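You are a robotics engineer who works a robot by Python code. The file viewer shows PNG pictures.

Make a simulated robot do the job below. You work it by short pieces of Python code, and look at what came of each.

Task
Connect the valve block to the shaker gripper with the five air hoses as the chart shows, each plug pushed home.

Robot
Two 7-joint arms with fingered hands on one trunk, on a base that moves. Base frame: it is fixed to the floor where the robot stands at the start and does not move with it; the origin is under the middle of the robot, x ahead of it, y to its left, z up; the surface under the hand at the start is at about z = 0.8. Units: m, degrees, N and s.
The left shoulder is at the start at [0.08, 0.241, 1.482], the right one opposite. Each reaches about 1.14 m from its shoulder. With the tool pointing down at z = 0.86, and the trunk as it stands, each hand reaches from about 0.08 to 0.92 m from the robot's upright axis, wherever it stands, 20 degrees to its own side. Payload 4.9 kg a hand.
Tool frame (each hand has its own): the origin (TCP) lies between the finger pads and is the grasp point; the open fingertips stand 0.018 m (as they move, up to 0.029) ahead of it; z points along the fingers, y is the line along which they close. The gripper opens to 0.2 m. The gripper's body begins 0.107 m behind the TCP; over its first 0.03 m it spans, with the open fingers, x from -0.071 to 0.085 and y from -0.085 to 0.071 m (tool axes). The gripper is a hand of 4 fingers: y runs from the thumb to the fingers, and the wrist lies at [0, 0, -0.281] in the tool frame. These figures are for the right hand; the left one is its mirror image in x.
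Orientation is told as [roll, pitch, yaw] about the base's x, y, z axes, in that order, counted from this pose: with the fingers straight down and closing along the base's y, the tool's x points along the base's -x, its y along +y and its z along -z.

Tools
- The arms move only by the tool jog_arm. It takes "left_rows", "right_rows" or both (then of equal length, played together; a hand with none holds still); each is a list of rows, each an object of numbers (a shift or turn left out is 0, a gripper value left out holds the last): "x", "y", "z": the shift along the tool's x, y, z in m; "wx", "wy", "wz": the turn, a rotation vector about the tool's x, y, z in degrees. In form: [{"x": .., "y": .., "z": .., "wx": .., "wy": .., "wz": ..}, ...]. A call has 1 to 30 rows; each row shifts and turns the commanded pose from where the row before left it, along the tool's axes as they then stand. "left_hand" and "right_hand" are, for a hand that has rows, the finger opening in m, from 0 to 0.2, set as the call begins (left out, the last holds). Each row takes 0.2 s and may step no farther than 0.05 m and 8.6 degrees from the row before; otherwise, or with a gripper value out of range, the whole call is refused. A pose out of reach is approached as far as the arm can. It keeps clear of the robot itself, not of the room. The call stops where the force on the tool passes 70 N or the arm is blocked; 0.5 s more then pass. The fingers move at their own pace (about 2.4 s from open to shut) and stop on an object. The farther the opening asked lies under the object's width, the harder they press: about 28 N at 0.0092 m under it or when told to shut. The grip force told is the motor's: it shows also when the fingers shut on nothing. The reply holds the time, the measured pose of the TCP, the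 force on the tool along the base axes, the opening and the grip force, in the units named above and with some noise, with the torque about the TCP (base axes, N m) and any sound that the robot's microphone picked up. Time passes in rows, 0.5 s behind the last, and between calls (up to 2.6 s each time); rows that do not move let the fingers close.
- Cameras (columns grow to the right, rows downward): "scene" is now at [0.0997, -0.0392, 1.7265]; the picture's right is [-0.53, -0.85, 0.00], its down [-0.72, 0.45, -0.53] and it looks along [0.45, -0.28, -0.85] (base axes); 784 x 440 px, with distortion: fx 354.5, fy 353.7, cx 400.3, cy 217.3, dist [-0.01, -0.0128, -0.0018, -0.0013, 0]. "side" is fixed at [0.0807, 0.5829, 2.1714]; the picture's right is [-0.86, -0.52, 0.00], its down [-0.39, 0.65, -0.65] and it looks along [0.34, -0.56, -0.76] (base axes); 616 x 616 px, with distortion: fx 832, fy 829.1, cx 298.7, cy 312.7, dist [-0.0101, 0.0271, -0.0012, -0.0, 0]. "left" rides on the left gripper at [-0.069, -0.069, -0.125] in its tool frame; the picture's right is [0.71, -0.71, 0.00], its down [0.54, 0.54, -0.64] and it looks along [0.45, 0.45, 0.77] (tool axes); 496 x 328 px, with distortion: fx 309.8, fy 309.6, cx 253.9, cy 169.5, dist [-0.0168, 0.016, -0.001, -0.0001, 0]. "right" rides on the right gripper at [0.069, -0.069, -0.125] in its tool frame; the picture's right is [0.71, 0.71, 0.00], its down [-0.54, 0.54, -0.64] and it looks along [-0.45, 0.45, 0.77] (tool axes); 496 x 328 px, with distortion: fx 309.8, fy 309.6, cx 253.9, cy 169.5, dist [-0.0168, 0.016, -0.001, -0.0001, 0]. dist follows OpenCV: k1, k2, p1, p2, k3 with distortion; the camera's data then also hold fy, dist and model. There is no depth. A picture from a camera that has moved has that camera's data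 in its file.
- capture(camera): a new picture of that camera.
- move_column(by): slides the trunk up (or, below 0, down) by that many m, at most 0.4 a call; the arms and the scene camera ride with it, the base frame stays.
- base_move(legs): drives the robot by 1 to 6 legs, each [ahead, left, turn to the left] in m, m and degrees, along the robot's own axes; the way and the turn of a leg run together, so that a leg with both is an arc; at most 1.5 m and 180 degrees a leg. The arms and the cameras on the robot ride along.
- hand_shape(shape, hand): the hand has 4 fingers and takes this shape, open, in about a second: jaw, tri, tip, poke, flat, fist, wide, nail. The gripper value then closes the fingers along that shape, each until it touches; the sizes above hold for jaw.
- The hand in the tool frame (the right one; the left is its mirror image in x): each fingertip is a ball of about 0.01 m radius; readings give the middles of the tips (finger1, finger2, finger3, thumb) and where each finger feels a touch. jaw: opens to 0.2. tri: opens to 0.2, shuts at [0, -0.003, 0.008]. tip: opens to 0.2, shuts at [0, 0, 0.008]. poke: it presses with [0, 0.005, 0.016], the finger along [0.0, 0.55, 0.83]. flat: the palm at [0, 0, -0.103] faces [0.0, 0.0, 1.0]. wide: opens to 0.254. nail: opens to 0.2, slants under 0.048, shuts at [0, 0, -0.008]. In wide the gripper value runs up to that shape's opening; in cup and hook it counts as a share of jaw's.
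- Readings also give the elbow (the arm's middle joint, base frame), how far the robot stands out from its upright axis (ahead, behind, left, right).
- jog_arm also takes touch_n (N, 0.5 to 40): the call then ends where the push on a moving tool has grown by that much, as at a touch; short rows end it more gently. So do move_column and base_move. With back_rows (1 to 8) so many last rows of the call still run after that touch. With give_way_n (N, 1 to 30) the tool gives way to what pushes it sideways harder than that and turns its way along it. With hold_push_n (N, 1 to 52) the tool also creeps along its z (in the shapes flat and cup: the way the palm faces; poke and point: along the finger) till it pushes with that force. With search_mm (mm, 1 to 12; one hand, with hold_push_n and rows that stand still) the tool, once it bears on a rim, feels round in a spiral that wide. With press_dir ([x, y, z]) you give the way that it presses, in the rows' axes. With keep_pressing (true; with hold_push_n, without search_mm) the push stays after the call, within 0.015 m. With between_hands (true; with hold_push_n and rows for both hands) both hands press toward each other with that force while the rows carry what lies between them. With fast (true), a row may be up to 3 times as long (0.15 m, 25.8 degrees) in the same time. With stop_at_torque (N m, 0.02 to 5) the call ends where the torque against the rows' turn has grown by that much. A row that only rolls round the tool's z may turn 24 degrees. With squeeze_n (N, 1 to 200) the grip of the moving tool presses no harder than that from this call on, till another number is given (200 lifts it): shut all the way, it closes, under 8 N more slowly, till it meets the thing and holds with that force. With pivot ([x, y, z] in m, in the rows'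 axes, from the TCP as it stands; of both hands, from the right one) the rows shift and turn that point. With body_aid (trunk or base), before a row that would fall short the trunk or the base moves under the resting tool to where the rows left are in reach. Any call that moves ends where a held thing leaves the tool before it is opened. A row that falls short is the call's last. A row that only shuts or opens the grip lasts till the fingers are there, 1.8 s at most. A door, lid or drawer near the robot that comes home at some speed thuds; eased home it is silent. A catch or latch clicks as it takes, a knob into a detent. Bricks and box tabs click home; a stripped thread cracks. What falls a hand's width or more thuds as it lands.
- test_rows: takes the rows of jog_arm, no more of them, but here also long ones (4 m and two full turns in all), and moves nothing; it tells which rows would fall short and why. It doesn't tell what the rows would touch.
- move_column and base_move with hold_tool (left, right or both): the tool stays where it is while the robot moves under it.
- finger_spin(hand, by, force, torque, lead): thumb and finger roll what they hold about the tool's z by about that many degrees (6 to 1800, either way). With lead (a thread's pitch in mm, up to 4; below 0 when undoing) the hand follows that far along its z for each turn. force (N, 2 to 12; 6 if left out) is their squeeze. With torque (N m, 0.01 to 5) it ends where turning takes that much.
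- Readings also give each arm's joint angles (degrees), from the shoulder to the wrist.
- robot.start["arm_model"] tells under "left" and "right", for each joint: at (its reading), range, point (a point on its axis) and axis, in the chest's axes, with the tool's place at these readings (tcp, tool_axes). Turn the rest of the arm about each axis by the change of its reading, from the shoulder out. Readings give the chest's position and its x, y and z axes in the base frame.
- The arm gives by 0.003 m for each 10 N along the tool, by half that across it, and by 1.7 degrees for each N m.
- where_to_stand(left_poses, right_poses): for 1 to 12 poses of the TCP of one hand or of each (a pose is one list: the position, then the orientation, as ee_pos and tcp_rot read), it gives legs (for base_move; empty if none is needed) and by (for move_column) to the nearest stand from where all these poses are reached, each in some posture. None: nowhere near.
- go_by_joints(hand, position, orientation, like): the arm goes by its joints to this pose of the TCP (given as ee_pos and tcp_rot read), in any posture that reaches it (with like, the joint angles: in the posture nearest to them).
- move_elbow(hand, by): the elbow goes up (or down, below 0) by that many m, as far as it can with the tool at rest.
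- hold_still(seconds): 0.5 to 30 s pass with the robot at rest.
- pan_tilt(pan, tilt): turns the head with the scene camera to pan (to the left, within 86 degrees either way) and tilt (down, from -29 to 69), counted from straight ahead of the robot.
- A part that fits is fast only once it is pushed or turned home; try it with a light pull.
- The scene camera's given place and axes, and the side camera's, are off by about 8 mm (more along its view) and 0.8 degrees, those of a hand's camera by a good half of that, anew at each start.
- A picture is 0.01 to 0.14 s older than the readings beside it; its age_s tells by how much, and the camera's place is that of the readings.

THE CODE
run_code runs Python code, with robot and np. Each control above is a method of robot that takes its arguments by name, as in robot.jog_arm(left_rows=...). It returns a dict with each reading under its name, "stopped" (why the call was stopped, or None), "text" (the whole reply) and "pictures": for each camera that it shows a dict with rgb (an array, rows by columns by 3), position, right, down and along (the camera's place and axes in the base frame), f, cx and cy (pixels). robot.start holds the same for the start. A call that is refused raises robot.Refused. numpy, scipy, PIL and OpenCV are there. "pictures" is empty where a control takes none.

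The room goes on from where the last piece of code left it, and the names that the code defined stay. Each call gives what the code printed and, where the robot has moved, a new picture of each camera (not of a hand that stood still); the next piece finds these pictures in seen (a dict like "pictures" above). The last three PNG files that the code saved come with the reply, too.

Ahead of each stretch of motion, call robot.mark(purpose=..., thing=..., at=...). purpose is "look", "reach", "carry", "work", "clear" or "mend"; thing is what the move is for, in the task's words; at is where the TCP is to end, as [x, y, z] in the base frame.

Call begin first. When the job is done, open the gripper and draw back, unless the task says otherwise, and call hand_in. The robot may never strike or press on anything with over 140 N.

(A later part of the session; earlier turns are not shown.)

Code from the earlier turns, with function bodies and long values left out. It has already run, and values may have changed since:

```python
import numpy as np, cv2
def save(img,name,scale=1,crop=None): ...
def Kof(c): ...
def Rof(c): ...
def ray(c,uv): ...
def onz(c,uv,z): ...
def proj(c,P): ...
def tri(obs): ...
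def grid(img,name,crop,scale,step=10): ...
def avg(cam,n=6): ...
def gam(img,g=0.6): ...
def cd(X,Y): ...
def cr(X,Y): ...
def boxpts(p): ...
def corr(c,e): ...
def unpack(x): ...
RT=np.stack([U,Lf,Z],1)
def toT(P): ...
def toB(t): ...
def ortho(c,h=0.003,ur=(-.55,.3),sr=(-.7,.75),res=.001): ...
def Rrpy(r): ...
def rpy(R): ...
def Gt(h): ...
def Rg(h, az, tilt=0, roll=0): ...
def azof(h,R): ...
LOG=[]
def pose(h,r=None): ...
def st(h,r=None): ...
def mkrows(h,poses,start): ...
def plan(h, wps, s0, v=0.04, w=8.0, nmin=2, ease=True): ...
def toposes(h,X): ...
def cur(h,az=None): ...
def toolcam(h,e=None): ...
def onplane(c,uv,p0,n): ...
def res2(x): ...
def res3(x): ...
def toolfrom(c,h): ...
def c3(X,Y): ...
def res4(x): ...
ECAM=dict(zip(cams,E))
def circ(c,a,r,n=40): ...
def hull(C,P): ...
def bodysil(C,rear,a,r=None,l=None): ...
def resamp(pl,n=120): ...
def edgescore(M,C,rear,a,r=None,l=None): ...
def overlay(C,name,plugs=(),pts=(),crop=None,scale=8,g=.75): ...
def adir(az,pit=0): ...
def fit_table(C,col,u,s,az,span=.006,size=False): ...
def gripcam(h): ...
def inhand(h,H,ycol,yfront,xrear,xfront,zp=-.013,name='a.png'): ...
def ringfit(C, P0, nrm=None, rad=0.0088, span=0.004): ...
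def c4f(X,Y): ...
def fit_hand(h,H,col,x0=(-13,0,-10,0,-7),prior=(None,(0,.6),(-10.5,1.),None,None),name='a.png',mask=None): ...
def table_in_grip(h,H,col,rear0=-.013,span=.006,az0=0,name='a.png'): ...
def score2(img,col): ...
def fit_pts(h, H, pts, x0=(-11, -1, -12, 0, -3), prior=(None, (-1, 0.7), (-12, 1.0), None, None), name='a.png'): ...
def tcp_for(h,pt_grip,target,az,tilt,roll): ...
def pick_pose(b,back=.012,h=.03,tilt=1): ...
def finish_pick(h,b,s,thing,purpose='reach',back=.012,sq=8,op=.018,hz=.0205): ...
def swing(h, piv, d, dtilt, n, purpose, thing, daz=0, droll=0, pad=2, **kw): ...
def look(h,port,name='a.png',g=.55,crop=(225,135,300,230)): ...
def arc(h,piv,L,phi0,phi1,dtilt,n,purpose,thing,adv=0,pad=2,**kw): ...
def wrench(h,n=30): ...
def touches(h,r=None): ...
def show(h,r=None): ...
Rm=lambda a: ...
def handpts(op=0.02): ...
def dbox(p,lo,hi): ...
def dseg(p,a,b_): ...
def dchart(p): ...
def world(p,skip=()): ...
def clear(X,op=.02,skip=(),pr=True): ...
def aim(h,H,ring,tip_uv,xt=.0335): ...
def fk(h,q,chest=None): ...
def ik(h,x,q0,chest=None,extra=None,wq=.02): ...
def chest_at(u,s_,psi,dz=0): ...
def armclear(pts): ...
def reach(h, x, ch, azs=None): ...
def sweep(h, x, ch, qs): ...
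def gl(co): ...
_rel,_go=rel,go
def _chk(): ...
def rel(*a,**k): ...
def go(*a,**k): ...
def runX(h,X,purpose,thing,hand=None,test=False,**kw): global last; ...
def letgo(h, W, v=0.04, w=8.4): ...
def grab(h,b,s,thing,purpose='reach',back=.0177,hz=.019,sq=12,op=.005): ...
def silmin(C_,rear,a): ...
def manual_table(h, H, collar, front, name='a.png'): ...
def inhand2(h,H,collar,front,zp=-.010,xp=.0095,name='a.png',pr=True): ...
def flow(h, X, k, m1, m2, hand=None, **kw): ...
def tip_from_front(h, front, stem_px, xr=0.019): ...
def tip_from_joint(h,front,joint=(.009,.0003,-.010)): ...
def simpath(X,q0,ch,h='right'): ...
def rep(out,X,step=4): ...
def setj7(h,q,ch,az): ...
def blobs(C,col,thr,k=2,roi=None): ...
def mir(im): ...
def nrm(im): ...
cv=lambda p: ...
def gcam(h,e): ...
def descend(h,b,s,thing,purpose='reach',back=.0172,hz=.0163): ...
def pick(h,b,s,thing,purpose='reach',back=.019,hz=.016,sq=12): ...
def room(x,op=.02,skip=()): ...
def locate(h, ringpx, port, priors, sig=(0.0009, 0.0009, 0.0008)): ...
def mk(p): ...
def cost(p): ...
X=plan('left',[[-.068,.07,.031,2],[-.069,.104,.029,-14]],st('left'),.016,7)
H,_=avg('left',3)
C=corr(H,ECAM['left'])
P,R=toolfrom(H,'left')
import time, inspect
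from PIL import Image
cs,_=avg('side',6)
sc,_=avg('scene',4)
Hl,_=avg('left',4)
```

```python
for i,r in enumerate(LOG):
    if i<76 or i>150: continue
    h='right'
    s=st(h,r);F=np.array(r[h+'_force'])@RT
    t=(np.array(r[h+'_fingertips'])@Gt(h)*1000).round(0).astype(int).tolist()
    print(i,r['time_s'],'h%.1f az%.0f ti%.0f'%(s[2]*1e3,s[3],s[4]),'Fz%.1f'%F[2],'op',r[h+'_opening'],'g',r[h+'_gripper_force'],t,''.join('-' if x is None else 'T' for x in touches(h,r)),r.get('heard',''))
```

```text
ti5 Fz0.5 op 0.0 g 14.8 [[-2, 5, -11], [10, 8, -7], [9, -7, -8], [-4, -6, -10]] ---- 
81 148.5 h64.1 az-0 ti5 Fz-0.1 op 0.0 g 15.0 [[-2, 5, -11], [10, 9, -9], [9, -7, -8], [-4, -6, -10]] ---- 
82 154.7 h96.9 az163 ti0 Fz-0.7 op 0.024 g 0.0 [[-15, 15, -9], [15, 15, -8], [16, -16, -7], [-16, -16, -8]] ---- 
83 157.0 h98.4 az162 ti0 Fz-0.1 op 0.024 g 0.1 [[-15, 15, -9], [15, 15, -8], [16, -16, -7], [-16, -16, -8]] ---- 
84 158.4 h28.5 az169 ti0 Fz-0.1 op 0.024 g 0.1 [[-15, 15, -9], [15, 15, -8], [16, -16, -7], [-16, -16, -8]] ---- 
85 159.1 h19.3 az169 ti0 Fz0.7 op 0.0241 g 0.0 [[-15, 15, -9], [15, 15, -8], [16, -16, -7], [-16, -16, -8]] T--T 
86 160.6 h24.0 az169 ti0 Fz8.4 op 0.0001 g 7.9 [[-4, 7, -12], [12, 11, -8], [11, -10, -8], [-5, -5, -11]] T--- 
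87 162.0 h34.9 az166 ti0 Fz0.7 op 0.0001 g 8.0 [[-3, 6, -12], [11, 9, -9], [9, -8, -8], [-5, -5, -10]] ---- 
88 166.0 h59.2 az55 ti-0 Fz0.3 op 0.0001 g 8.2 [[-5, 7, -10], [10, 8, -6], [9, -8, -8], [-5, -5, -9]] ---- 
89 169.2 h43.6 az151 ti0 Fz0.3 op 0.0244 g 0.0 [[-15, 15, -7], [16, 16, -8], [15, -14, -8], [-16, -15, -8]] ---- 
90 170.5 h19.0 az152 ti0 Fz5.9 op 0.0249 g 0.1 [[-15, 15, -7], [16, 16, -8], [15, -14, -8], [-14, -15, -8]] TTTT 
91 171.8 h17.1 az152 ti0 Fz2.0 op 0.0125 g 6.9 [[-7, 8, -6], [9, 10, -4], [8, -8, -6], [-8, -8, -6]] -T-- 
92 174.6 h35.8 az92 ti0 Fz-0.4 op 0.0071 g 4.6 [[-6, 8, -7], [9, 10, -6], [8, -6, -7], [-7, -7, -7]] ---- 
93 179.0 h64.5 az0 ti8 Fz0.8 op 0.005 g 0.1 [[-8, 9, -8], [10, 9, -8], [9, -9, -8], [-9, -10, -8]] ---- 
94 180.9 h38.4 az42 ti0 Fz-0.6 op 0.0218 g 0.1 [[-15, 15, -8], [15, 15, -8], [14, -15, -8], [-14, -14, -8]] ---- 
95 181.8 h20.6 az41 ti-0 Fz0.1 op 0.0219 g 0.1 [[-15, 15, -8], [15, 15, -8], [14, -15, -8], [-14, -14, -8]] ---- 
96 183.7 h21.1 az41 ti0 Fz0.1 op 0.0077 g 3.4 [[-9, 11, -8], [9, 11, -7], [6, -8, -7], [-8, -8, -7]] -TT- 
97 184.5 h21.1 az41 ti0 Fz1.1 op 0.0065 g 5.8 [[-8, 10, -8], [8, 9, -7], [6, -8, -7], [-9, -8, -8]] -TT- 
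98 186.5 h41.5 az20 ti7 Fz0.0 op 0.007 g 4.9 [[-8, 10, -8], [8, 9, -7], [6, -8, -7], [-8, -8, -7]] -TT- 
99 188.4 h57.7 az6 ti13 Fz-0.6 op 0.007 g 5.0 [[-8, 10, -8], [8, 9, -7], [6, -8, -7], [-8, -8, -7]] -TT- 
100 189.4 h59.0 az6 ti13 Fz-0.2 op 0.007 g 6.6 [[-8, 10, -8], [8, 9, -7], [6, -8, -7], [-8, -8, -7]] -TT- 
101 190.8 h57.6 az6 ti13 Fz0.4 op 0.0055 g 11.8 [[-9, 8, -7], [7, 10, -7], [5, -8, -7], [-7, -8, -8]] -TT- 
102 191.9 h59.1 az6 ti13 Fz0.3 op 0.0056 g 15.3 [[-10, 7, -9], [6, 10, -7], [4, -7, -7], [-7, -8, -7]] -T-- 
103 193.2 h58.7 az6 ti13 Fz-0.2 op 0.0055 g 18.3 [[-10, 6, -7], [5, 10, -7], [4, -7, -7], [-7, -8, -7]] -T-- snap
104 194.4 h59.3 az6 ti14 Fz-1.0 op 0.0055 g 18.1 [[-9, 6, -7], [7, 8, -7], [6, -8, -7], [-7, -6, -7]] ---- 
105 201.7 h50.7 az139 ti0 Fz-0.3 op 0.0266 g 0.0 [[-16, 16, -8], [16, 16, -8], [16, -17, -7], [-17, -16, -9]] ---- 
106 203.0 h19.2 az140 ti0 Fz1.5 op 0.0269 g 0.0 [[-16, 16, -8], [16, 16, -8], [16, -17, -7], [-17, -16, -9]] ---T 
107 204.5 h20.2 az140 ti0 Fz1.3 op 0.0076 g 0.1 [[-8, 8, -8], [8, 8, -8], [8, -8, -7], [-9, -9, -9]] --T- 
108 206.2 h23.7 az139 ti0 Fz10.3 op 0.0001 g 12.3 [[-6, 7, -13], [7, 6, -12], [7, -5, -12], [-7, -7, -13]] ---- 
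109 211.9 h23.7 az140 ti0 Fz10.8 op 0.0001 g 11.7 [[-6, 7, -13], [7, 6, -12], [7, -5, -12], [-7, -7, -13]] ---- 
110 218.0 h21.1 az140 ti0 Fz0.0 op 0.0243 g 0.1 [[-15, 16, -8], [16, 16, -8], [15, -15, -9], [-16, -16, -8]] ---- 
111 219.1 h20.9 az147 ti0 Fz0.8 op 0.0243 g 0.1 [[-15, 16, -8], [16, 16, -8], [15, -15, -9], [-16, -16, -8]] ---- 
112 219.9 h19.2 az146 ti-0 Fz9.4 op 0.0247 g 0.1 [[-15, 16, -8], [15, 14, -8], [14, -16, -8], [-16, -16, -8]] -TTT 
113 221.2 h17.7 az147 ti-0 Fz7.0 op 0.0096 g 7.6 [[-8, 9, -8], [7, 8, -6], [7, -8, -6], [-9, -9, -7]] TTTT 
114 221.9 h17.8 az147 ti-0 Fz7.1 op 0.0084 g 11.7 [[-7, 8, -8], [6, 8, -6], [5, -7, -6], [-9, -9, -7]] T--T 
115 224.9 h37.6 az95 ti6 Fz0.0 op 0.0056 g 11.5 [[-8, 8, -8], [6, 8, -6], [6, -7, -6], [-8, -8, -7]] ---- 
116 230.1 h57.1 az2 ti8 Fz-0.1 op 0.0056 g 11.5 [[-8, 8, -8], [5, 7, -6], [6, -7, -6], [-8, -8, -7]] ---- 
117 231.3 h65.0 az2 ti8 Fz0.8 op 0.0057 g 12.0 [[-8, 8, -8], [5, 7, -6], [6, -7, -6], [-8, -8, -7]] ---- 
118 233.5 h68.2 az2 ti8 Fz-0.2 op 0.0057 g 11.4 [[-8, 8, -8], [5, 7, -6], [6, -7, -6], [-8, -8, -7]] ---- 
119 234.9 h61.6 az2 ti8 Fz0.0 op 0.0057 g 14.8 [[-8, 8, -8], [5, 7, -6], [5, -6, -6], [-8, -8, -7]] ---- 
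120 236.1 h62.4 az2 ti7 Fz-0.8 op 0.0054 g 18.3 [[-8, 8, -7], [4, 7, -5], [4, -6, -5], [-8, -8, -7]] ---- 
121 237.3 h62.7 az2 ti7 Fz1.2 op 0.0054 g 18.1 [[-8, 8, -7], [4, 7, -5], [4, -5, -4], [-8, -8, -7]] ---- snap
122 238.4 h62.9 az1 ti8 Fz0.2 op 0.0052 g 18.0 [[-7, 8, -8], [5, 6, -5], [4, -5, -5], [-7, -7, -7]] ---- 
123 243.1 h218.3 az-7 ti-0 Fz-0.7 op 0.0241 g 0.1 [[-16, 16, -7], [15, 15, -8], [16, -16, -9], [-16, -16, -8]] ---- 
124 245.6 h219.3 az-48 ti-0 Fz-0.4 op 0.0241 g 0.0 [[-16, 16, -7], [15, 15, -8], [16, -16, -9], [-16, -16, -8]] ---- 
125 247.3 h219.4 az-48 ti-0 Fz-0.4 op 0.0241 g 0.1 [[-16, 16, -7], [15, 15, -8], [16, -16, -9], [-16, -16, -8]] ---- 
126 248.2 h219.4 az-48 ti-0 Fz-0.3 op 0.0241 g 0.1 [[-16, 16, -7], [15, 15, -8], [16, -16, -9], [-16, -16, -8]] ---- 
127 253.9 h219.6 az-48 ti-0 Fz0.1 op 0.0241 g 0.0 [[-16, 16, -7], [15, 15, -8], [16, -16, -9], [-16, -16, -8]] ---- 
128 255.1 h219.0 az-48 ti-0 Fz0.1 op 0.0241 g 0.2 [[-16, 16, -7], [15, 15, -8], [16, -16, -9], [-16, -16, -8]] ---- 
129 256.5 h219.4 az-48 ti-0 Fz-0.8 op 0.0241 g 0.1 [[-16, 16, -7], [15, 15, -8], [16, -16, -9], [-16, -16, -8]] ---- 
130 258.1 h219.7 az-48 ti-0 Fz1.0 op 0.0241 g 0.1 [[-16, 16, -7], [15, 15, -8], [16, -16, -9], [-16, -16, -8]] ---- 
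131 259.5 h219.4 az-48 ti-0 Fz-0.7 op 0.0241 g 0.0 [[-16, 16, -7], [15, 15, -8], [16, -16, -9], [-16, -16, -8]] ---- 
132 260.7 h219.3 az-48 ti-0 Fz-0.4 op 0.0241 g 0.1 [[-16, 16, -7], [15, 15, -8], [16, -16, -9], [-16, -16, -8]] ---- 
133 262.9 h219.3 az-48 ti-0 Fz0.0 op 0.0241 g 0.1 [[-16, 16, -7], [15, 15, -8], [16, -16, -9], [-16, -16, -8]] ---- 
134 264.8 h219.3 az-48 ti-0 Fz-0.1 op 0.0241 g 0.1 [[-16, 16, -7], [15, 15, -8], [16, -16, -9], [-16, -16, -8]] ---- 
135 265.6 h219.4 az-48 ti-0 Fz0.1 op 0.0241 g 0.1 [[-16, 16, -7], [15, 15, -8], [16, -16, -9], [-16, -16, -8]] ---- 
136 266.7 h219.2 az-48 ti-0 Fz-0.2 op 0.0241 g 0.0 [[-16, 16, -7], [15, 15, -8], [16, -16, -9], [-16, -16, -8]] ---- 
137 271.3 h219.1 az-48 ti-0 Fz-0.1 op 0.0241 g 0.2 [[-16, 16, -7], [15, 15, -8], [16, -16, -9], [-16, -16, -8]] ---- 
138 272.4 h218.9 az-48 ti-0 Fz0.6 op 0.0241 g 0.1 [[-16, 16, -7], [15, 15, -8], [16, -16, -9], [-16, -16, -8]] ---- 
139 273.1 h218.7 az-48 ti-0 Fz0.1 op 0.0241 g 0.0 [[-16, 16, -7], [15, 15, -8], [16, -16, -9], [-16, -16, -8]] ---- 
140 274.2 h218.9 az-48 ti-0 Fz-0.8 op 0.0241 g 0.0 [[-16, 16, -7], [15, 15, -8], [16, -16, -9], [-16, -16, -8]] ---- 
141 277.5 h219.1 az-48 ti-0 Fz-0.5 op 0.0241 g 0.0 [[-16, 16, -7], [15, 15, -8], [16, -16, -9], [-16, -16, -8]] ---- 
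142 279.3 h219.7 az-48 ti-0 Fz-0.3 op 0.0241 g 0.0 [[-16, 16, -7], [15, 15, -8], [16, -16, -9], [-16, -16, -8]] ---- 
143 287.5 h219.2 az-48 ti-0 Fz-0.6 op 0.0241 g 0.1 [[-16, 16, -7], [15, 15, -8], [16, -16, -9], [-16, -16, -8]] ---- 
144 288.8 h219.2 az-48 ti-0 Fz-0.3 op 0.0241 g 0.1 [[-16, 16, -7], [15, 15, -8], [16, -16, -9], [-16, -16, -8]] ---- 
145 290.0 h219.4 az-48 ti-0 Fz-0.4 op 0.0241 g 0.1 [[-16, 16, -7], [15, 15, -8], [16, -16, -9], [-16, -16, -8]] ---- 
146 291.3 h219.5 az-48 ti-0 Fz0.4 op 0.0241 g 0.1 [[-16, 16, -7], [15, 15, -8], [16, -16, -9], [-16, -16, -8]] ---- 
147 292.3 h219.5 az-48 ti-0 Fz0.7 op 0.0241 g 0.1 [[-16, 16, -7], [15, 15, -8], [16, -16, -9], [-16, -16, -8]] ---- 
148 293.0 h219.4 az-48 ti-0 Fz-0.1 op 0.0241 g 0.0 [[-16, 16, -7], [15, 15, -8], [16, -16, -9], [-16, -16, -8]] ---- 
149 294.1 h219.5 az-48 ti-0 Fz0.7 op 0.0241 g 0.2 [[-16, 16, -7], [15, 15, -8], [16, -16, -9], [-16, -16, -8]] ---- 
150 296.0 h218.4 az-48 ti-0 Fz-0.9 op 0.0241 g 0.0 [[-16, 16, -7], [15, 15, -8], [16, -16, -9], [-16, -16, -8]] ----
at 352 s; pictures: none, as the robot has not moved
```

```python
print(len(LOG))
for i,r in enumerate(LOG):
    if i<=150: continue
    h='right' if r['time_s']<262 else 'left'
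    s=st(h,r);F=np.array(r[h+'_force'])@RT
    t=(np.array(r[h+'_fingertips'])@Gt(h)*1000).round(0).astype(int).tolist()
    print(i,h[0],r['time_s'],'h%.1f az%.0f ti%.0f'%(s[2]*1e3,s[3],s[4]),'Fz%.1f'%F[2],'op',r[h+'_opening'],'g',r[h+'_gripper_force'],t,''.join('-' if x is None else 'T' for x in touches(h,r)),r.get('heard',''))
```

```text
178
151 l 297.6 h35.9 az-179 ti-10 Fz-0.2 op 0.0167 g 0.2 [[-14, -14, -8], [13, -14, -8], [13, 13, -8], [-14, 13, -9]] ---- 
152 l 298.1 h35.5 az-179 ti-10 Fz-0.4 op 0.0167 g 0.0 [[-14, -14, -8], [13, -14, -8], [13, 13, -8], [-14, 13, -9]] ---- 
153 l 299.0 h37.3 az-179 ti-5 Fz-1.0 op 0.0167 g 0.0 [[-14, -14, -8], [13, -14, -8], [13, 13, -8], [-14, 13, -9]] ---- 
154 l 301.1 h36.8 az-179 ti-5 Fz-0.5 op 0.0167 g 0.0 [[-14, -14, -8], [13, -14, -8], [13, 13, -8], [-14, 13, -9]] ---- 
155 l 302.1 h21.1 az-179 ti-11 Fz4.3 op 0.0169 g 0.2 [[-14, -14, -8], [12, -12, -8], [13, 13, -8], [-14, 13, -9]] -TT- 
156 l 302.8 h20.7 az-179 ti-10 Fz8.1 op 0.0172 g 0.0 [[-14, -14, -8], [12, -14, -7], [12, 12, -7], [-14, 13, -9]] -TT- 
157 l 304.1 h21.0 az-179 ti-11 Fz10.8 op 0.0053 g 0.1 [[-10, -9, -9], [8, -9, -9], [8, 11, -10], [-9, 9, -9]] -TT- 
158 l 305.4 h36.7 az-179 ti-6 Fz-0.2 op 0.0046 g 0.0 [[-8, -9, -9], [10, -8, -9], [10, 8, -9], [-9, 9, -8]] --T- 
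159 l 308.3 h43.7 az-125 ti0 Fz0.0 op 0.0051 g 0.1 [[-8, -9, -9], [10, -9, -9], [9, 10, -9], [-9, 9, -8]] ---- 
160 l 310.6 h40.2 az-175 ti-0 Fz-0.3 op 0.0311 g 0.0 [[-18, -19, -8], [18, -17, -8], [18, 19, -9], [-19, 19, -8]] ---- 
161 l 311.4 h19.8 az-177 ti-0 Fz1.2 op 0.0316 g 0.1 [[-18, -19, -8], [18, -17, -8], [19, 18, -8], [-18, 17, -8]] --TT 
162 l 312.5 h20.4 az-177 ti-0 Fz6.6 op 0.0086 g 0.1 [[-9, -9, -9], [15, -15, -9], [15, 16, -9], [-9, 8, -9]] T--T 
163 l 313.9 h21.9 az-177 ti-1 Fz10.1 op 0.0002 g 7.0 [[-3, -5, -11], [12, -11, -6], [9, 10, -5], [-5, 5, -9]] ---- 
164 l 315.0 h37.7 az-177 ti-0 Fz-0.6 op 0.0002 g 6.3 [[-3, -5, -11], [11, -10, -6], [10, 10, -6], [-5, 5, -9]] ---- 
165 l 315.9 h37.4 az-177 ti0 Fz-0.2 op 0.0312 g 0.0 [[-18, -18, -8], [18, -17, -8], [18, 18, -8], [-18, 17, -8]] ---- 
166 l 316.9 h18.7 az-178 ti0 Fz2.3 op 0.0321 g 0.0 [[-17, -18, -9], [18, -19, -8], [18, 18, -8], [-19, 19, -7]] T-TT 
167 l 318.0 h17.5 az-178 ti0 Fz0.1 op 0.023 g 7.2 [[-9, -10, -4], [10, -14, -6], [9, 14, -6], [-10, 11, -5]] TTT- 
168 l 319.5 h39.4 az-178 ti0 Fz-1.0 op 0.0196 g 7.2 [[-9, -9, -3], [10, -14, -6], [9, 14, -6], [-10, 10, -5]] TTTT 
169 l 326.3 h29.3 az-80 ti-0 Fz0.2 op 0.0196 g 6.7 [[-9, -9, -3], [9, -14, -7], [9, 14, -6], [-10, 10, -5]] TTT- 
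170 l 327.7 h30.9 az-80 ti-0 Fz0.5 op 0.0196 g 7.4 [[-9, -9, -3], [9, -14, -7], [9, 14, -6], [-10, 10, -5]] TTT- 
171 l 331.5 h53.4 az-0 ti8 Fz-0.5 op 0.0192 g 7.5 [[-9, -9, -3], [9, -14, -6], [8, 13, -6], [-10, 10, -5]] -TT- 
172 l 333.0 h49.9 az1 ti14 Fz0.7 op 0.0189 g 7.1 [[-10, -7, -4], [7, -13, -5], [6, 13, -6], [-10, 10, -5]] -TT- 
173 l 334.1 h51.0 az1 ti14 Fz0.2 op 0.018 g 4.3 [[-9, -9, -5], [9, -13, -6], [9, 14, -7], [-10, 10, -6]] -TT- 
174 l 339.6 h57.5 az2 ti14 Fz-1.1 op 0.0184 g 4.7 [[-9, -9, -5], [11, -13, -6], [10, 12, -5], [-11, 11, -5]] -TT- 
175 l 344.5 h61.7 az2 ti12 Fz0.3 op 0.0177 g 3.8 [[-9, -9, -6], [11, -13, -6], [8, 12, -7], [-11, 11, -5]] -TT- 
176 l 350.3 h24.2 az8 ti0 Fz-0.5 op 0.0057 g 0.1 [[-10, -10, -9], [9, -10, -8], [10, 10, -9], [-10, 10, -9]] ---- 
177 l 351.9 h28.4 az-14 ti-0 Fz-0.6 op 0.0057 g 0.1 [[-10, -10, -9], [9, -10, -8], [10, 10, -9], [-10, 10, -9]] ----
at 352 s; pictures: none, as the robot has not moved
```

```python
for az in (0,-15,-30,-45,-60,-75,-90):
    print('az',az)
    for s_ in (.08,.10,.12,.14,.16,.20):
        print('  s',s_,[int(round(room([u_,s_,.018,az,0,0],.022)*1e3)) for u_ in (-.11,-.10,-.09,-.08,-.07,-.06,-.05,-.04,-.03)])
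```

```text
az 0
  s 0.08 [-8, 1, 9, 17, 16, 6, -4, -14, -24]
  s 0.1 [-13, -4, 4, 12, 16, 6, -4, -14, -24]
  s 0.12 [-18, -9, -1, 8, 16, 6, -4, -14, -24]
  s 0.14 [-23, -14, -6, 3, 11, 6, -4, -14, -18]
  s 0.16 [-28, -19, -11, -9, -3, 6, 4, 2, 2]
  s 0.2 [-21, -29, -21, -12, -4, 0, -5, -7, -3]
az -15
  s 0.08 [-12, -3, 5, 14, 8, -1, -7, -8, -13]
  s 0.1 [-17, -8, 0, 9, 17, 15, 8, -2, -12]
  s 0.12 [-21, -13, -5, 4, 12, 18, 8, -2, -12]
  s 0.14 [-26, -18, -10, -1, 7, 15, 8, -2, -12]
  s 0.16 [-27, -23, -15, -6, 2, 8, 6, -1, -7]
  s 0.2 [-23, -25, -25, -20, -11, -11, -17, -15, -8]
az -30
  s 0.08 [-9, -1, 8, 10, 0, -10, -19, -19, -21]
  s 0.1 [-14, -6, 3, 11, 6, 1, -1, -4, -4]
  s 0.12 [-19, -11, -2, 6, 15, 18, 15, 11, 2]
  s 0.14 [-24, -15, -7, 1, 2, -1, 0, 4, 2]
  s 0.16 [-29, -20, -12, -4, -13, -20, -17, -8, 1]
  s 0.2 [-21, -28, -22, -14, -5, 3, 9, 13, 18]
az -45
  s 0.08 [0, 8, 17, 7, -3, -13, -23, -33, -33]
  s 0.1 [-5, 3, 12, 7, -3, -13, -14, -14, -14]
  s 0.12 [-10, -2, 2, -2, -3, 1, 3, 1, 1]
  s 0.14 [-15, -7, -11, -20, -21, -12, -2, 7, 14]
  s 0.16 [-20, -16, -9, -8, -8, -4, 3, 12, 17]
  s 0.2 [-28, -22, -19, -14, -7, -4, 1, 9, 18]
az -60
  s 0.08 [14, 20, 19, 9, -1, -11, -21, -31, -38]
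  s 0.1 [3, 0, 0, 4, -1, -11, -21, -29, -29]
  s 0.12 [-12, -19, -17, -9, -1, -9, -9, -9, -9]
  s 0.14 [-7, -12, -10, -4, 4, 11, 9, 7, 7]
  s 0.16 [-10, -2, 7, 10, 14, 20, 23, 26, 26]
  s 0.2 [-26, -33, -29, -20, -15, -11, -1, 8, 18]
az -75
  s 0.08 [11, 15, 21, 15, 5, -5, -15, -25, -35]
  s 0.1 [-7, 1, 9, 15, 5, -5, -15, -25, -35]
  s 0.12 [-12, -3, 6, 15, 5, -5, -15, -23, -23]
  s 0.14 [2, 8, 15, 16, 7, -1, -3, -3, -3]
  s 0.16 [-4, -5, -3, 1, 5, 8, 13, 15, 14]
  s 0.2 [-29, -30, -23, -14, -5, 3, 10, 18, 27]
az -90
  s 0.08 [20, 29, 34, 24, 14, 4, -6, -16, -26]
  s 0.1 [14, 23, 33, 24, 14, 4, -6, -16, -26]
  s 0.12 [8, 18, 27, 24, 14, 4, -6, -16, -26]
  s 0.14 [3, 5, 9, 13, 14, 4, -6, -16, -16]
  s 0.16 [-16, -13, -8, -7, -3, 5, 5, 4, 4]
  s 0.2 [-20, -17, -10, -3, 6, 14, 23, 31, 40]
at 352 s; pictures: none, as the robot has not moved
```

```python
for i,r in enumerate(LOG):
    if i<124 or i>150: continue
    h='left'
    s=st(h,r);F=np.array(r[h+'_force'])@RT
    t=(np.array(r[h+'_fingertips'])@Gt(h)*1000).round(0).astype(int).tolist()
    print(i,h[0],r['time_s'],'h%.1f az%.0f ti%.0f'%(s[2]*1e3,s[3],s[4]),'Fz%.1f'%F[2],'op',r[h+'_opening'],'g',r[h+'_gripper_force'],t,touches(h,r),r.get('heard',''))
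for i,r in enumerate(LOG):
    if i<60 or i>81: continue
    h='right'
    s=st(h,r);F=np.array(r[h+'_force'])@RT
    t=(np.array(r[h+'_fingertips'])@Gt(h)*1000).round(0).astype(int).tolist()
    print(i,h[0],r['time_s'],'h%.1f az%.0f ti%.0f'%(s[2]*1e3,s[3],s[4]),'Fz%.1f'%F[2],'op',r[h+'_opening'],'g',r[h+'_gripper_force'],t,touches(h,r),r.get('heard',''))
```

```text
124 l 245.6 h399.5 az116 ti0 Fz-0.4 op 0.1997 g 0.1 [[-102, -102, 12], [78, -77, -8], [102, 103, 14], [-77, 78, -8]] [None, None, None, None] 
125 l 247.3 h399.4 az116 ti0 Fz-0.2 op 0.1997 g 0.0 [[-102, -102, 12], [78, -77, -8], [102, 103, 14], [-77, 78, -8]] [None, None, None, None] 
126 l 248.2 h399.4 az116 ti0 Fz-0.1 op 0.1991 g 0.1 [[-78, -79, -7], [78, -77, -8], [78, 78, -7], [-77, 78, -8]] [None, None, None, None] 
127 l 253.9 h45.0 az-178 ti-0 Fz-0.5 op 0.0235 g 0.0 [[-15, -14, -8], [16, -15, -8], [14, 15, -8], [-15, 14, -8]] [None, None, None, None] 
128 l 255.1 h19.1 az179 ti0 Fz12.6 op 0.0248 g 0.1 [[-15, -14, -8], [16, -15, -8], [14, 15, -8], [-15, 14, -8]] [[-15.1, -12.2, -18.7], [13.7, -13.9, -17.2], [15.7, 9.2, -14.6], [-16.2, 15.2, -19.2]] 
129 l 256.5 h18.9 az179 ti0 Fz6.9 op 0.0109 g 8.9 [[-8, -10, -5], [6, -9, -2], [9, 7, -6], [-7, 6, -6]] [None, [6.2, -5.9, -8.2], None, None] 
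130 l 258.1 h19.1 az179 ti0 Fz3.2 op 0.0171 g 0.1 [[-12, -13, -8], [13, -13, -8], [13, 13, -8], [-13, 13, -8]] [None, [8.6, -13.0, -19.2], [11.5, 11.7, -18.8], [-15.6, 12.2, -18.7]] 
131 l 259.5 h19.2 az179 ti0 Fz6.2 op 0.0171 g 0.1 [[-12, -13, -8], [13, -13, -8], [13, 13, -8], [-14, 13, -8]] [None, [12.6, -12.2, -18.1], None, [-14.8, 14.0, -20.1]] 
132 l 260.7 h19.8 az179 ti0 Fz5.5 op 0.0068 g 0.1 [[-7, -8, -7], [8, -10, -8], [7, 10, -8], [-8, 8, -8]] [None, [8.4, -5.0, -14.0], [8.2, 4.5, -13.9], None] 
133 l 262.9 h17.9 az179 ti0 Fz2.4 op 0.019 g 10.0 [[-10, -9, -7], [14, -11, -6], [13, 11, -6], [-10, 10, -6]] [None, None, None, [-11.3, 9.6, -18.5]] 
134 l 264.8 h18.9 az179 ti0 Fz7.9 op 0.0074 g 6.9 [[-7, -9, -7], [9, -6, -6], [9, 9, -6], [-7, 7, -7]] [None, None, None, None] 
135 l 265.6 h18.4 az179 ti0 Fz6.2 op 0.0071 g 11.9 [[-7, -8, -7], [9, -8, -6], [7, 7, -6], [-6, 6, -7]] [None, None, None, None] 
136 l 266.7 h34.3 az-175 ti-0 Fz-0.1 op 0.0001 g 0.8 [[-8, -9, -11], [9, -8, -9], [10, 8, -9], [-7, 7, -10]] [None, None, None, None] 
137 l 271.3 h38.4 az-178 ti0 Fz0.2 op 0.027 g 0.1 [[-16, -17, -8], [17, -16, -8], [16, 16, -8], [-17, 16, -7]] [None, None, None, None] 
138 l 272.4 h19.0 az-175 ti-0 Fz6.7 op 0.0278 g 0.0 [[-16, -17, -8], [17, -16, -8], [16, 16, -8], [-17, 16, -7]] [[-14.6, -14.4, -19.0], [16.7, -13.3, -19.0], [13.6, 16.1, -19.0], [-15.4, 18.4, -17.9]] 
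139 l 273.1 h18.8 az-175 ti-0 Fz9.2 op 0.0283 g 0.1 [[-17, -17, -8], [17, -16, -8], [16, 16, -8], [-17, 16, -7]] [None, [16.7, -14.3, -19.6], [14.5, 15.5, -19.5], [-15.6, 18.5, -19.1]] 
140 l 274.2 h16.3 az-176 ti-0 Fz2.7 op 0.0156 g 6.4 [[-7, -6, -4], [7, -9, -5], [7, 10, -5], [-9, 9, -5]] [None, [5.1, -4.4, -8.5], [4.4, 4.4, -7.6], None] 
141 l 277.5 h23.9 az-176 ti-0 Fz20.9 op 0.0001 g 12.2 [[-8, -7, -13], [8, -6, -13], [7, 5, -13], [-7, 7, -12]] [None, None, None, None] 
142 l 279.3 h49.9 az-152 ti0 Fz-0.1 op 0.0001 g 12.2 [[-7, -8, -11], [8, -7, -9], [9, 7, -10], [-7, 8, -10]] [None, None, None, None] 
143 l 287.5 h41.8 az178 ti-0 Fz0.2 op 0.0251 g 0.0 [[-16, -16, -8], [16, -17, -8], [16, 17, -9], [-16, 16, -9]] [None, None, None, None] 
144 l 288.8 h19.5 az180 ti0 Fz9.8 op 0.0257 g 0.0 [[-16, -16, -8], [16, -16, -8], [17, 14, -8], [-16, 15, -8]] [[-16.3, -14.0, -19.1], [13.7, -14.4, -19.0], [12.8, 15.8, -19.2], [-17.0, 16.1, -18.6]] 
145 l 290.0 h17.3 az180 ti0 Fz2.4 op 0.015 g 11.9 [[-8, -8, -4], [7, -6, -4], [7, 7, -4], [-9, 9, -4]] [None, None, None, None] 
146 l 291.3 h19.9 az180 ti0 Fz1.8 op 0.0064 g 12.7 [[-7, -7, -7], [7, -6, -7], [7, 7, -6], [-8, 7, -7]] [None, None, None, None] 
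147 l 292.3 h20.6 az179 ti0 Fz0.5 op 0.0181 g 0.1 [[-13, -13, -8], [14, -13, -7], [14, 13, -8], [-13, 14, -8]] [None, None, None, None] 
148 l 293.0 h19.6 az179 ti-0 Fz3.0 op 0.0181 g 0.0 [[-13, -13, -8], [14, -13, -7], [14, 13, -8], [-13, 14, -8]] [[-11.9, -11.7, -18.8], [11.0, -12.2, -18.6], [18.7, 7.9, -11.4], [-15.0, 13.4, -19.0]] 
149 l 294.1 h19.7 az179 ti0 Fz1.0 op 0.0092 g 4.1 [[-8, -8, -7], [9, -10, -7], [8, 10, -7], [-8, 8, -7]] [None, [6.2, -5.9, -9.4], [5.9, 5.8, -10.1], None] 
150 l 296.0 h39.9 az-162 ti0 Fz0.3 op 0.0047 g 0.0 [[-9, -9, -8], [9, -10, -9], [10, 9, -10], [-8, 9, -9]] [None, None, None, None] 
60 r 115.6 h20.1 az36 ti1 Fz-0.4 op 0.0202 g 3.7 [[-10, 9, -6], [12, 14, -7], [12, -14, -8], [-12, -11, -6]] [None, [11.2, 5.8, -10.1], [10.3, -6.3, -10.3], None] 
61 r 116.7 h19.1 az36 ti1 Fz4.9 op 0.02 g 3.7 [[-10, 9, -6], [10, 13, -7], [12, -14, -7], [-12, -11, -6]] [[-7.1, 2.8, -10.3], [10.7, 6.2, -9.1], [10.8, -6.0, -8.8], [-8.7, -3.9, -10.6]] 
62 r 119.0 h40.2 az0 ti22 Fz-0.3 op 0.0203 g 3.9 [[-10, 9, -6], [10, 13, -7], [12, -14, -7], [-12, -11, -6]] [None, [10.4, 6.6, -8.3], [11.4, -6.4, -8.3], None] 
63 r 120.4 h46.5 az0 ti22 Fz-0.3 op 0.02 g 4.1 [[-10, 9, -6], [9, 13, -6], [10, -14, -7], [-12, -11, -6]] [None, [9.5, 5.1, -10.3], [9.3, -6.8, -9.1], None] 
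64 r 121.5 h51.3 az0 ti25 Fz-0.3 op 0.02 g 3.7 [[-10, 9, -6], [10, 13, -6], [10, -13, -6], [-12, -11, -6]] [None, [11.6, 6.1, -16.3], [11.4, -6.7, -16.4], None] 
65 r 123.6 h34.3 az0 ti24 Fz0.7 op 0.03 g 0.1 [[-18, 18, -7], [17, 17, -8], [17, -18, -7], [-18, -17, -7]] [None, None, None, None] 
66 r 125.9 h20.7 az40 ti1 Fz0.3 op 0.0232 g 0.0 [[-15, 16, -9], [15, 16, -8], [16, -16, -8], [-16, -15, -8]] [None, None, None, None] 
67 r 127.5 h24.6 az40 ti1 Fz4.8 op 0.0002 g 6.1 [[-6, 6, -13], [8, 8, -13], [7, -6, -13], [-8, -8, -12]] [None, None, None, None] 
68 r 132.8 h24.9 az30 ti2 Fz10.2 op 0.0002 g 6.1 [[-6, 6, -13], [8, 8, -13], [6, -6, -12], [-8, -8, -12]] [None, None, None, None] 
69 r 134.3 h22.8 az36 ti0 Fz0.0 op 0.0222 g 0.1 [[-15, 15, -8], [15, 15, -7], [15, -15, -9], [-15, -15, -8]] [None, None, None, None] 
70 r 135.1 h19.0 az36 ti0 Fz0.4 op 0.0222 g 0.0 [[-15, 15, -8], [15, 15, -7], [15, -15, -8], [-15, -15, -8]] [None, None, None, None] 
71 r 137.1 h22.3 az36 ti0 Fz4.6 op 0.0 g 7.7 [[-4, 5, -10], [11, 8, -8], [8, -9, -8], [-6, -5, -10]] [None, None, None, None] 
72 r 138.2 h34.5 az33 ti0 Fz-1.0 op 0.0 g 8.2 [[-4, 5, -13], [10, 8, -8], [9, -8, -8], [-6, -5, -10]] [None, None, None, None] 
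73 r 140.4 h62.1 az-2 ti-4 Fz0.4 op 0.0 g 7.6 [[-4, 5, -11], [11, 8, -7], [9, -8, -8], [-6, -5, -10]] [None, None, None, None] 
74 r 141.6 h61.9 az-2 ti-4 Fz-0.1 op 0.0 g 7.8 [[-3, 5, -13], [11, 8, -7], [8, -9, -8], [-6, -5, -10]] [None, None, None, None] 
75 r 142.6 h66.8 az-2 ti-4 Fz0.2 op 0.0 g 8.1 [[-4, 6, -12], [10, 8, -8], [8, -9, -8], [-6, -5, -10]] [None, None, None, None] 
76 r 143.7 h63.9 az-2 ti-4 Fz-0.2 op 0.0 g 12.0 [[-4, 4, -10], [8, 9, -7], [8, -9, -7], [-6, -5, -10]] [None, None, None, None] 
77 r 144.6 h66.2 az-2 ti-4 Fz0.0 op 0.0 g 15.4 [[-4, 4, -10], [8, 9, -7], [7, -9, -8], [-6, -5, -10]] [None, [40.4, 31.8, 27.0], None, None] 
78 r 145.9 h63.9 az0 ti4 Fz0.2 op 0.0 g 14.5 [[-4, 4, -10], [8, 9, -7], [7, -9, -8], [-6, -5, -10]] [None, None, None, None] snap
79 r 147.0 h64.5 az-0 ti5 Fz-0.3 op 0.0 g 15.0 [[-3, 4, -11], [9, 9, -8], [7, -8, -8], [-6, -5, -10]] [None, None, None, None] 
80 r 147.8 h64.3 az-0 ti5 Fz0.5 op 0.0 g 14.8 [[-2, 5, -11], [10, 8, -7], [9, -7, -8], [-4, -6, -10]] [None, None, None, None] 
81 r 148.5 h64.1 az-0 ti5 Fz-0.1 op 0.0 g 15.0 [[-2, 5, -11], [10, 9, -9], [9, -7, -8], [-4, -6, -10]] [None, None, None, None]
at 352 s; pictures: none, as the robot has not moved
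```

```python
for i,r in enumerate(LOG):
    if not (3<=i<=12 or 33<=i<=59): continue
    h='right'
    s=st(h,r);F=np.array(r[h+'_force'])@RT
    t=(np.array(r[h+'_fingertips'])@Gt(h)*1000).round(0).astype(int).tolist()
    print(i,r['time_s'],'u%.1f s%.1f h%.1f az%.0f ti%.0f ro%.0f'%(s[0]*1e3,s[1]*1e3,s[2]*1e3,s[3],s[4],s[5]),'F',F.round(0),'op',r[h+'_opening'],'g',r[h+'_gripper_force'],t,[None if x is None else np.round(x).astype(int).tolist() for x in touches(h,r)],r.get('heard',''))
for i in range(166,177):
    r=LOG[i];h='left'
    s=st(h,r);F=np.array(r[h+'_force'])@RT
    t=(np.array(r[h+'_fingertips'])@Gt(h)*1000).round(0).astype(int).tolist()
    print(i,r['time_s'],'u%.1f s%.1f h%.1f az%.0f ti%.0f ro%.0f'%(s[0]*1e3,s[1]*1e3,s[2]*1e3,s[3],s[4],s[5]),'F',F.round(0),'op',r[h+'_opening'],'g',r[h+'_gripper_force'],t,[None if x is None else np.round(x).astype(int).tolist() for x in touches(h,r)],r.get('heard',''))
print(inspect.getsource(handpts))
```

```text
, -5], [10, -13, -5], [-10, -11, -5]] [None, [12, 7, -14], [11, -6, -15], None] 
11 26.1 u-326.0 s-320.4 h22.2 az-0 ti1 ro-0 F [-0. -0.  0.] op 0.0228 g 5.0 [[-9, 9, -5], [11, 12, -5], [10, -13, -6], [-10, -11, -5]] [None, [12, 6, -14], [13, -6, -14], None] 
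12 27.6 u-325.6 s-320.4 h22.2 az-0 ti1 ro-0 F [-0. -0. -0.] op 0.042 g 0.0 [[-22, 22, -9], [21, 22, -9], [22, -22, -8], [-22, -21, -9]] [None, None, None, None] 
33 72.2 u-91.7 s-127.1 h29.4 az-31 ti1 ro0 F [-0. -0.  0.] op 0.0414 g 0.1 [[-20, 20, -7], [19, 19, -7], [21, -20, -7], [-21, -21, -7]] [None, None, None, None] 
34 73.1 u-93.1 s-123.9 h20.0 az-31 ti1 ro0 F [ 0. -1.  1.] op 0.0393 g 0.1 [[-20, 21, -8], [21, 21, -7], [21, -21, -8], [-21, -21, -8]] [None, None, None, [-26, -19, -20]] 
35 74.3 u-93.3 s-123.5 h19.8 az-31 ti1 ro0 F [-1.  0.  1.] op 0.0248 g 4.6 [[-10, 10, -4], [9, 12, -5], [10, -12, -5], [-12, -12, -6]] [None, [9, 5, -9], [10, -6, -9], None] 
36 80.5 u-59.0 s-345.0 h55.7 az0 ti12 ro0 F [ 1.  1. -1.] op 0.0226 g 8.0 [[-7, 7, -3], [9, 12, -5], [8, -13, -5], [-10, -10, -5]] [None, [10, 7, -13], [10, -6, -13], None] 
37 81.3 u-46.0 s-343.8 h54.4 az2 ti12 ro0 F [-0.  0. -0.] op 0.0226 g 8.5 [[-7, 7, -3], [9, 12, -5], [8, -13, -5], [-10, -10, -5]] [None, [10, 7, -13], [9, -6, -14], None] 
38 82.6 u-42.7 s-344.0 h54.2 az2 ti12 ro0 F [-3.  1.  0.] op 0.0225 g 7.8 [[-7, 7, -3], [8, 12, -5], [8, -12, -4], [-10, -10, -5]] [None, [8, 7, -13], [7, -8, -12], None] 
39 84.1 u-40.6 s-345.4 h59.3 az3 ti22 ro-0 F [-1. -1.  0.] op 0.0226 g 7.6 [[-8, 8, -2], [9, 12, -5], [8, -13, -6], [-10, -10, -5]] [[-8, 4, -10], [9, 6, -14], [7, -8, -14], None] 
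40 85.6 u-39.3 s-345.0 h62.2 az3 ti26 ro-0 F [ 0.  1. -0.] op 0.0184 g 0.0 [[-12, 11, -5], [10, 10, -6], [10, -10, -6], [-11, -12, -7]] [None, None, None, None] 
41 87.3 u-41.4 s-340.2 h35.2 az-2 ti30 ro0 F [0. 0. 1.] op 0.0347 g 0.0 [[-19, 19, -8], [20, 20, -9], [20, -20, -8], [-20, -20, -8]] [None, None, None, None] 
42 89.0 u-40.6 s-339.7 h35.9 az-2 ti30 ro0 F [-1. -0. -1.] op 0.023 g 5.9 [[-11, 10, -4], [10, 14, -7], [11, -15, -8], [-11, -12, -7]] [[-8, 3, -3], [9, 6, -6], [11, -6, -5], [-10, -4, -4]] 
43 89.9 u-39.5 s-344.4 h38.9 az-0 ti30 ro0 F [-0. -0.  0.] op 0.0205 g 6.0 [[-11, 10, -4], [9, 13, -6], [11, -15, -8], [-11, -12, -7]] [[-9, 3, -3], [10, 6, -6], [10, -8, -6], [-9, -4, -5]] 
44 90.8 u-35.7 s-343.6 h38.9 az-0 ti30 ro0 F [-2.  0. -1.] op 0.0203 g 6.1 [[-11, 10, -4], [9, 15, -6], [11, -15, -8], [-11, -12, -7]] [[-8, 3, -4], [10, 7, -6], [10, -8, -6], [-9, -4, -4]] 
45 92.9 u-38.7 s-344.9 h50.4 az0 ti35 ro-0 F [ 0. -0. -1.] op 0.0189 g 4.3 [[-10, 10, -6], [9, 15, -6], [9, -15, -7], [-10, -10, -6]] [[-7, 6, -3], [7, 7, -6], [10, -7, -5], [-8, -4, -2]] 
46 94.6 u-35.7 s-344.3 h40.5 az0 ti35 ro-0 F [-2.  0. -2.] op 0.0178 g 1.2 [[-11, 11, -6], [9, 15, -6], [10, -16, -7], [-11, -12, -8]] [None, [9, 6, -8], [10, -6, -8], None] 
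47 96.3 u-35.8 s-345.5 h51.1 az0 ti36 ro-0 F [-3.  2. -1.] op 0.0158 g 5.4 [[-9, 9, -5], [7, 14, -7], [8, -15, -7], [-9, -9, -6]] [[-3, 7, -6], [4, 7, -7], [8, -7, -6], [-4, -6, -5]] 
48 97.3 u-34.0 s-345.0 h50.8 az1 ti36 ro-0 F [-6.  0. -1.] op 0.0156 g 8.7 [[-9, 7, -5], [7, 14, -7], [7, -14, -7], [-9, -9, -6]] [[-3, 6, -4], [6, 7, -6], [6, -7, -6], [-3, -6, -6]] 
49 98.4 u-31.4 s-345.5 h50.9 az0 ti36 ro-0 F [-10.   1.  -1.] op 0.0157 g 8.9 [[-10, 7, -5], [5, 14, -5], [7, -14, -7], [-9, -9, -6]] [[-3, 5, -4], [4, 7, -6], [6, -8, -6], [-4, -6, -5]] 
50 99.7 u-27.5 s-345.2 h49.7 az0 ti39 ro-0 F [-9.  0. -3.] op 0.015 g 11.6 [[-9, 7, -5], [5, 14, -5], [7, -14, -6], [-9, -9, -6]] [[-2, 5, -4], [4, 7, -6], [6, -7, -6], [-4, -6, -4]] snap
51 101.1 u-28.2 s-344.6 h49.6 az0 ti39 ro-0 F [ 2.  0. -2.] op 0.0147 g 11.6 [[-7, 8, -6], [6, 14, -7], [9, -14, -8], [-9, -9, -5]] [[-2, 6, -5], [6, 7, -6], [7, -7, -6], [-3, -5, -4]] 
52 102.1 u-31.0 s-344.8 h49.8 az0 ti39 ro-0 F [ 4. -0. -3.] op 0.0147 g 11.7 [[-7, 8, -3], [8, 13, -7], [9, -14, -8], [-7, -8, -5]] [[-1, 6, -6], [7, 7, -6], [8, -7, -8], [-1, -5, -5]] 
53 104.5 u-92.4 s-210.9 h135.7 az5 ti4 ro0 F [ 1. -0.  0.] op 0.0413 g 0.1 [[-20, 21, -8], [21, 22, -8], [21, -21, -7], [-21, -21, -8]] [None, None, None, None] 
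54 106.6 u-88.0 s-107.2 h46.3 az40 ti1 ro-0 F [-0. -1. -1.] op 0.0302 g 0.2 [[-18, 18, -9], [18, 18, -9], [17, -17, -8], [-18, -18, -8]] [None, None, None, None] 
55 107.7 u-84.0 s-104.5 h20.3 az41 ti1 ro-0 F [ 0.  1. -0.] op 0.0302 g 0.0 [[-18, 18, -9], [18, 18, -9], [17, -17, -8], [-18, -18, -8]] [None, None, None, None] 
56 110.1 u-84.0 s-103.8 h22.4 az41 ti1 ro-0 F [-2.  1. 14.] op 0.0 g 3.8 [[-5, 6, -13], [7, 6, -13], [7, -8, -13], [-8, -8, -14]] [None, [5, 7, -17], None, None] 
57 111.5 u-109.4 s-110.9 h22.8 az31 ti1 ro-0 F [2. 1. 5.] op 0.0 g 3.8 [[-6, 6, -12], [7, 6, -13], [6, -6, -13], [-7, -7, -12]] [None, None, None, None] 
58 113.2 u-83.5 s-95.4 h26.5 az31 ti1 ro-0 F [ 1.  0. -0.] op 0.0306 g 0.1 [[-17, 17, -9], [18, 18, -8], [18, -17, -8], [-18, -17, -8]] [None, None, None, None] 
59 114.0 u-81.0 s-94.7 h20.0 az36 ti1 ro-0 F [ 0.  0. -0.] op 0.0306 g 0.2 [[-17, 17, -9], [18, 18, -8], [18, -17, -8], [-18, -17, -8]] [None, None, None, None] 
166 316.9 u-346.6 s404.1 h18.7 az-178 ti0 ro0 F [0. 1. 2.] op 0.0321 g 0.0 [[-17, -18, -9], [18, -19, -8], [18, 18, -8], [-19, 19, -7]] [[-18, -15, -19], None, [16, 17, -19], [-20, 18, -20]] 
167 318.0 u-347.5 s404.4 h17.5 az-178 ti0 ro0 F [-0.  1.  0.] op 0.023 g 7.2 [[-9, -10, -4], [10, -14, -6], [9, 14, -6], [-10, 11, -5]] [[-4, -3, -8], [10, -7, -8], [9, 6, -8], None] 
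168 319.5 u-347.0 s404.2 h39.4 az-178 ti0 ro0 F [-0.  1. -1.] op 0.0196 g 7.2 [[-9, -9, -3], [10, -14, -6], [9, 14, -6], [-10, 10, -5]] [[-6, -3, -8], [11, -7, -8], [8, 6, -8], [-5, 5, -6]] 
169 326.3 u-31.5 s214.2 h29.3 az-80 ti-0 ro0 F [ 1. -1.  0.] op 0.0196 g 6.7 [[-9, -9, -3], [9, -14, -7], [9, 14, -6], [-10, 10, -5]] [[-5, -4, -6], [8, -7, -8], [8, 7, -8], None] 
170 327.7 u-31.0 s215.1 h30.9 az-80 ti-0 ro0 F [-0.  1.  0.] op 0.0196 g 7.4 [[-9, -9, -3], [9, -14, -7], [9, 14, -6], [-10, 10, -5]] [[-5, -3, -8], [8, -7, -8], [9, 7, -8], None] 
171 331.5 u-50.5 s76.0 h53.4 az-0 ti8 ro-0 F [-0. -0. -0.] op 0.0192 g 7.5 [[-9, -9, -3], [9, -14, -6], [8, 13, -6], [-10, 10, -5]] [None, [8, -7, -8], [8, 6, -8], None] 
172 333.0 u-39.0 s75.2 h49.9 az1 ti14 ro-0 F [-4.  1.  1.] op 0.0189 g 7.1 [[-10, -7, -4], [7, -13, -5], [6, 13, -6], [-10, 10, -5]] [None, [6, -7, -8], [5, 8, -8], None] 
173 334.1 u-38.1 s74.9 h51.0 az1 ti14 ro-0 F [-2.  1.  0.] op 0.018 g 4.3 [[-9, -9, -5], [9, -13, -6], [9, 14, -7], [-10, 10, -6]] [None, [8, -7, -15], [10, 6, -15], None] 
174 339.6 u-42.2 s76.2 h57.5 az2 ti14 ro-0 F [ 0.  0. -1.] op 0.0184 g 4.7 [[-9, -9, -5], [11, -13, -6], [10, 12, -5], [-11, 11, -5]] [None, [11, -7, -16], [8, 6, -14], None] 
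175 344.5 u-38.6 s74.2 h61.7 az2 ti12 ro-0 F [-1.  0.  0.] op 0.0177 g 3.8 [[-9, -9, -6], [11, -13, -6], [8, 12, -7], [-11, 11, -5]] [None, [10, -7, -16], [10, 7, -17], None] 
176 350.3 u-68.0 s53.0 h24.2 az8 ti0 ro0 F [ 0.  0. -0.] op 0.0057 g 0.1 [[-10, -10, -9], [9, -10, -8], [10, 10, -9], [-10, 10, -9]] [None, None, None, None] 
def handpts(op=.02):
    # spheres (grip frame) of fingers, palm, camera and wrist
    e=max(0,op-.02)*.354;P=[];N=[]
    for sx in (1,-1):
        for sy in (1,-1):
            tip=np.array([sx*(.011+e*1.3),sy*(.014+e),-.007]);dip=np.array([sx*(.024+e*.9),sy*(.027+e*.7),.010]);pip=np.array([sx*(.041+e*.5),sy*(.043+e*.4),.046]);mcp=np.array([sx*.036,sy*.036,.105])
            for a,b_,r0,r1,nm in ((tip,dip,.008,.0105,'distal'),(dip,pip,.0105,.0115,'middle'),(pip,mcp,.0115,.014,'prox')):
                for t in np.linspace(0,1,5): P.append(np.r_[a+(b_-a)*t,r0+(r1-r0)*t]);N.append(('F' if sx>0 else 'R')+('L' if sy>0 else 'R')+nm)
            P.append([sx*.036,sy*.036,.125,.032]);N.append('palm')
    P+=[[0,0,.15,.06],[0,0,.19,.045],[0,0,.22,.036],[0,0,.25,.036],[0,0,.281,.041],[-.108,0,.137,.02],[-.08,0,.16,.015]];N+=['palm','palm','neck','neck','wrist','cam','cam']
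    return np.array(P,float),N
at 352 s; pictures: none, as the robot has not moved
```

```python
h='left'
s0=st(h)
X=plan(h,[[-.0695,.1046,.0215,-24,0,0]],s0,v=.004,w=6,nmin=3)
X=np.vstack([X,X[-1]])
print([round(room(x,.0)*1e3) for x in X])
WDg=[[-.047,.116,.0215,-28,0,0],[-.025,.151,.0215,-58,0,0],[-.025,.235,.0215,-85,0,0]]
XD=plan(h,WDg,X[-1],v=.014,w=6)
print([round(room(x,.0)*1e3) for x in XD])
print(runX(h,np.vstack([X,XD]),'mend','red hose',test=True))
r=runX(h,X,'mend','red hose',hand=0.0,squeeze_n=6)
Fz=(np.array(r[h+'_force'])@RT)[2]
print(Fz)
```

```text
[12, 13, 15, 15, 15]
[14, 14, 14, 14, 14, 15, 17, 20, 25, 29, 28, 33, 43, 48, 46, 44]
every row is in reach
left fingertips at the last pose, as now bent (base frame): [[0.769, -0.217, 0.812], [0.763, -0.236, 0.813], [0.782, -0.242, 0.812], [0.788, -0.223, 0.812]]
left T [ -0.0706   0.1036   0.0234 -23.7     -0.2121   0.0707] F(T) [-1.7  0.6  6.1]  M [0.06 0.06 0.02] open 0.0002 grip 5.8
  j [35.0, 69.6, -116.5, 82.3, 70.9, -62.5, -2.9] elbow [-0.255  0.42   0.511] stopped None t 353.0 
  tips [[-6.9, -8.4, -10.4], [7.6, -8.1, -9.4], [8.6, 7.1, -9.7], [-6.4, 6.6, -9.4]]
  touch [None, None, None, None]
6.1
at 353 s; pictures: scene, left, side
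```

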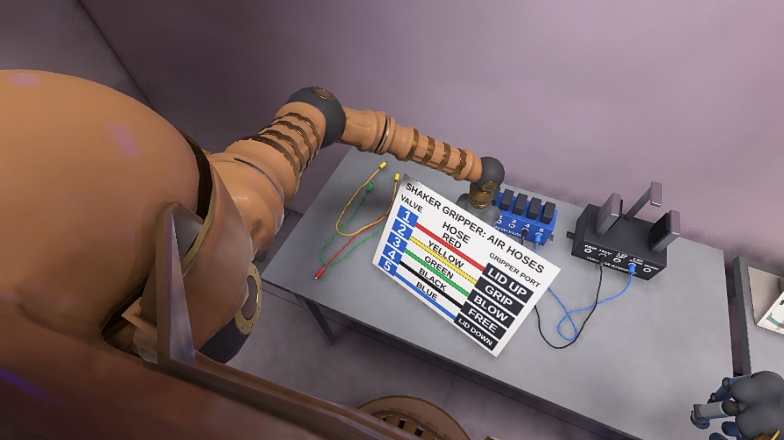

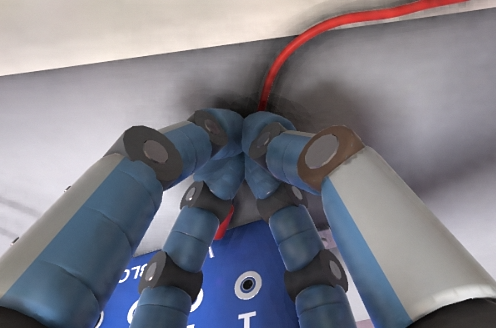

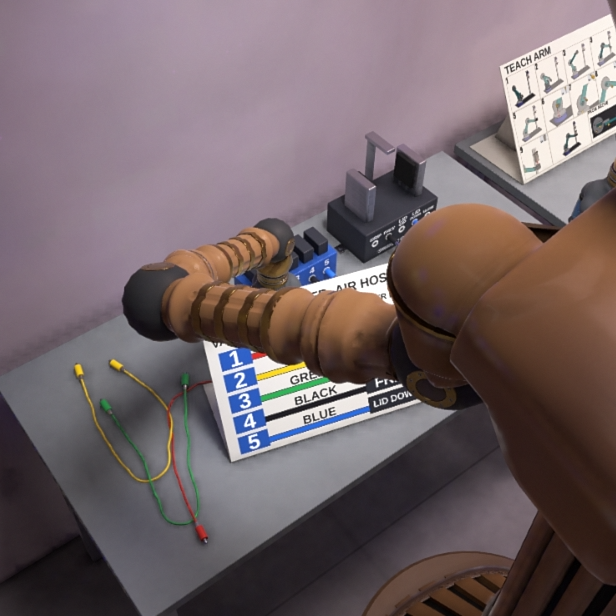

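```python
XD2=XD.copy();XD2[:,2]=.021
s1=st(h)
# rows are relative to the commanded pose, so start from the commanded height
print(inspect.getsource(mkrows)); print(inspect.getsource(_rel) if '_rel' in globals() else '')
```

```text
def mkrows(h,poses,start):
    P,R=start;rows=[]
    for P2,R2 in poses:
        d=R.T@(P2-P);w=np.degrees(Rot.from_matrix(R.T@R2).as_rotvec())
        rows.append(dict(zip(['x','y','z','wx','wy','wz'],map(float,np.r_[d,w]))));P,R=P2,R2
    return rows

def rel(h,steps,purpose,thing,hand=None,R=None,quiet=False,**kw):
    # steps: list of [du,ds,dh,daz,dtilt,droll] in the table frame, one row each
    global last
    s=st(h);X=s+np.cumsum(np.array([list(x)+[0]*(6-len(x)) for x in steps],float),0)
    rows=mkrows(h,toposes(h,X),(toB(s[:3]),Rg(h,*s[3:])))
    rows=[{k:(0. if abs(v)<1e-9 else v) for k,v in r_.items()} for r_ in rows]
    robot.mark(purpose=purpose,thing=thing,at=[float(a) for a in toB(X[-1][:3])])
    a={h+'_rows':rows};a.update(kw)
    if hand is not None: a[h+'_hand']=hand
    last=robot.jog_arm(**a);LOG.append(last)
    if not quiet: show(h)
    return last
at 353 s; pictures: none, as the robot has not moved
```

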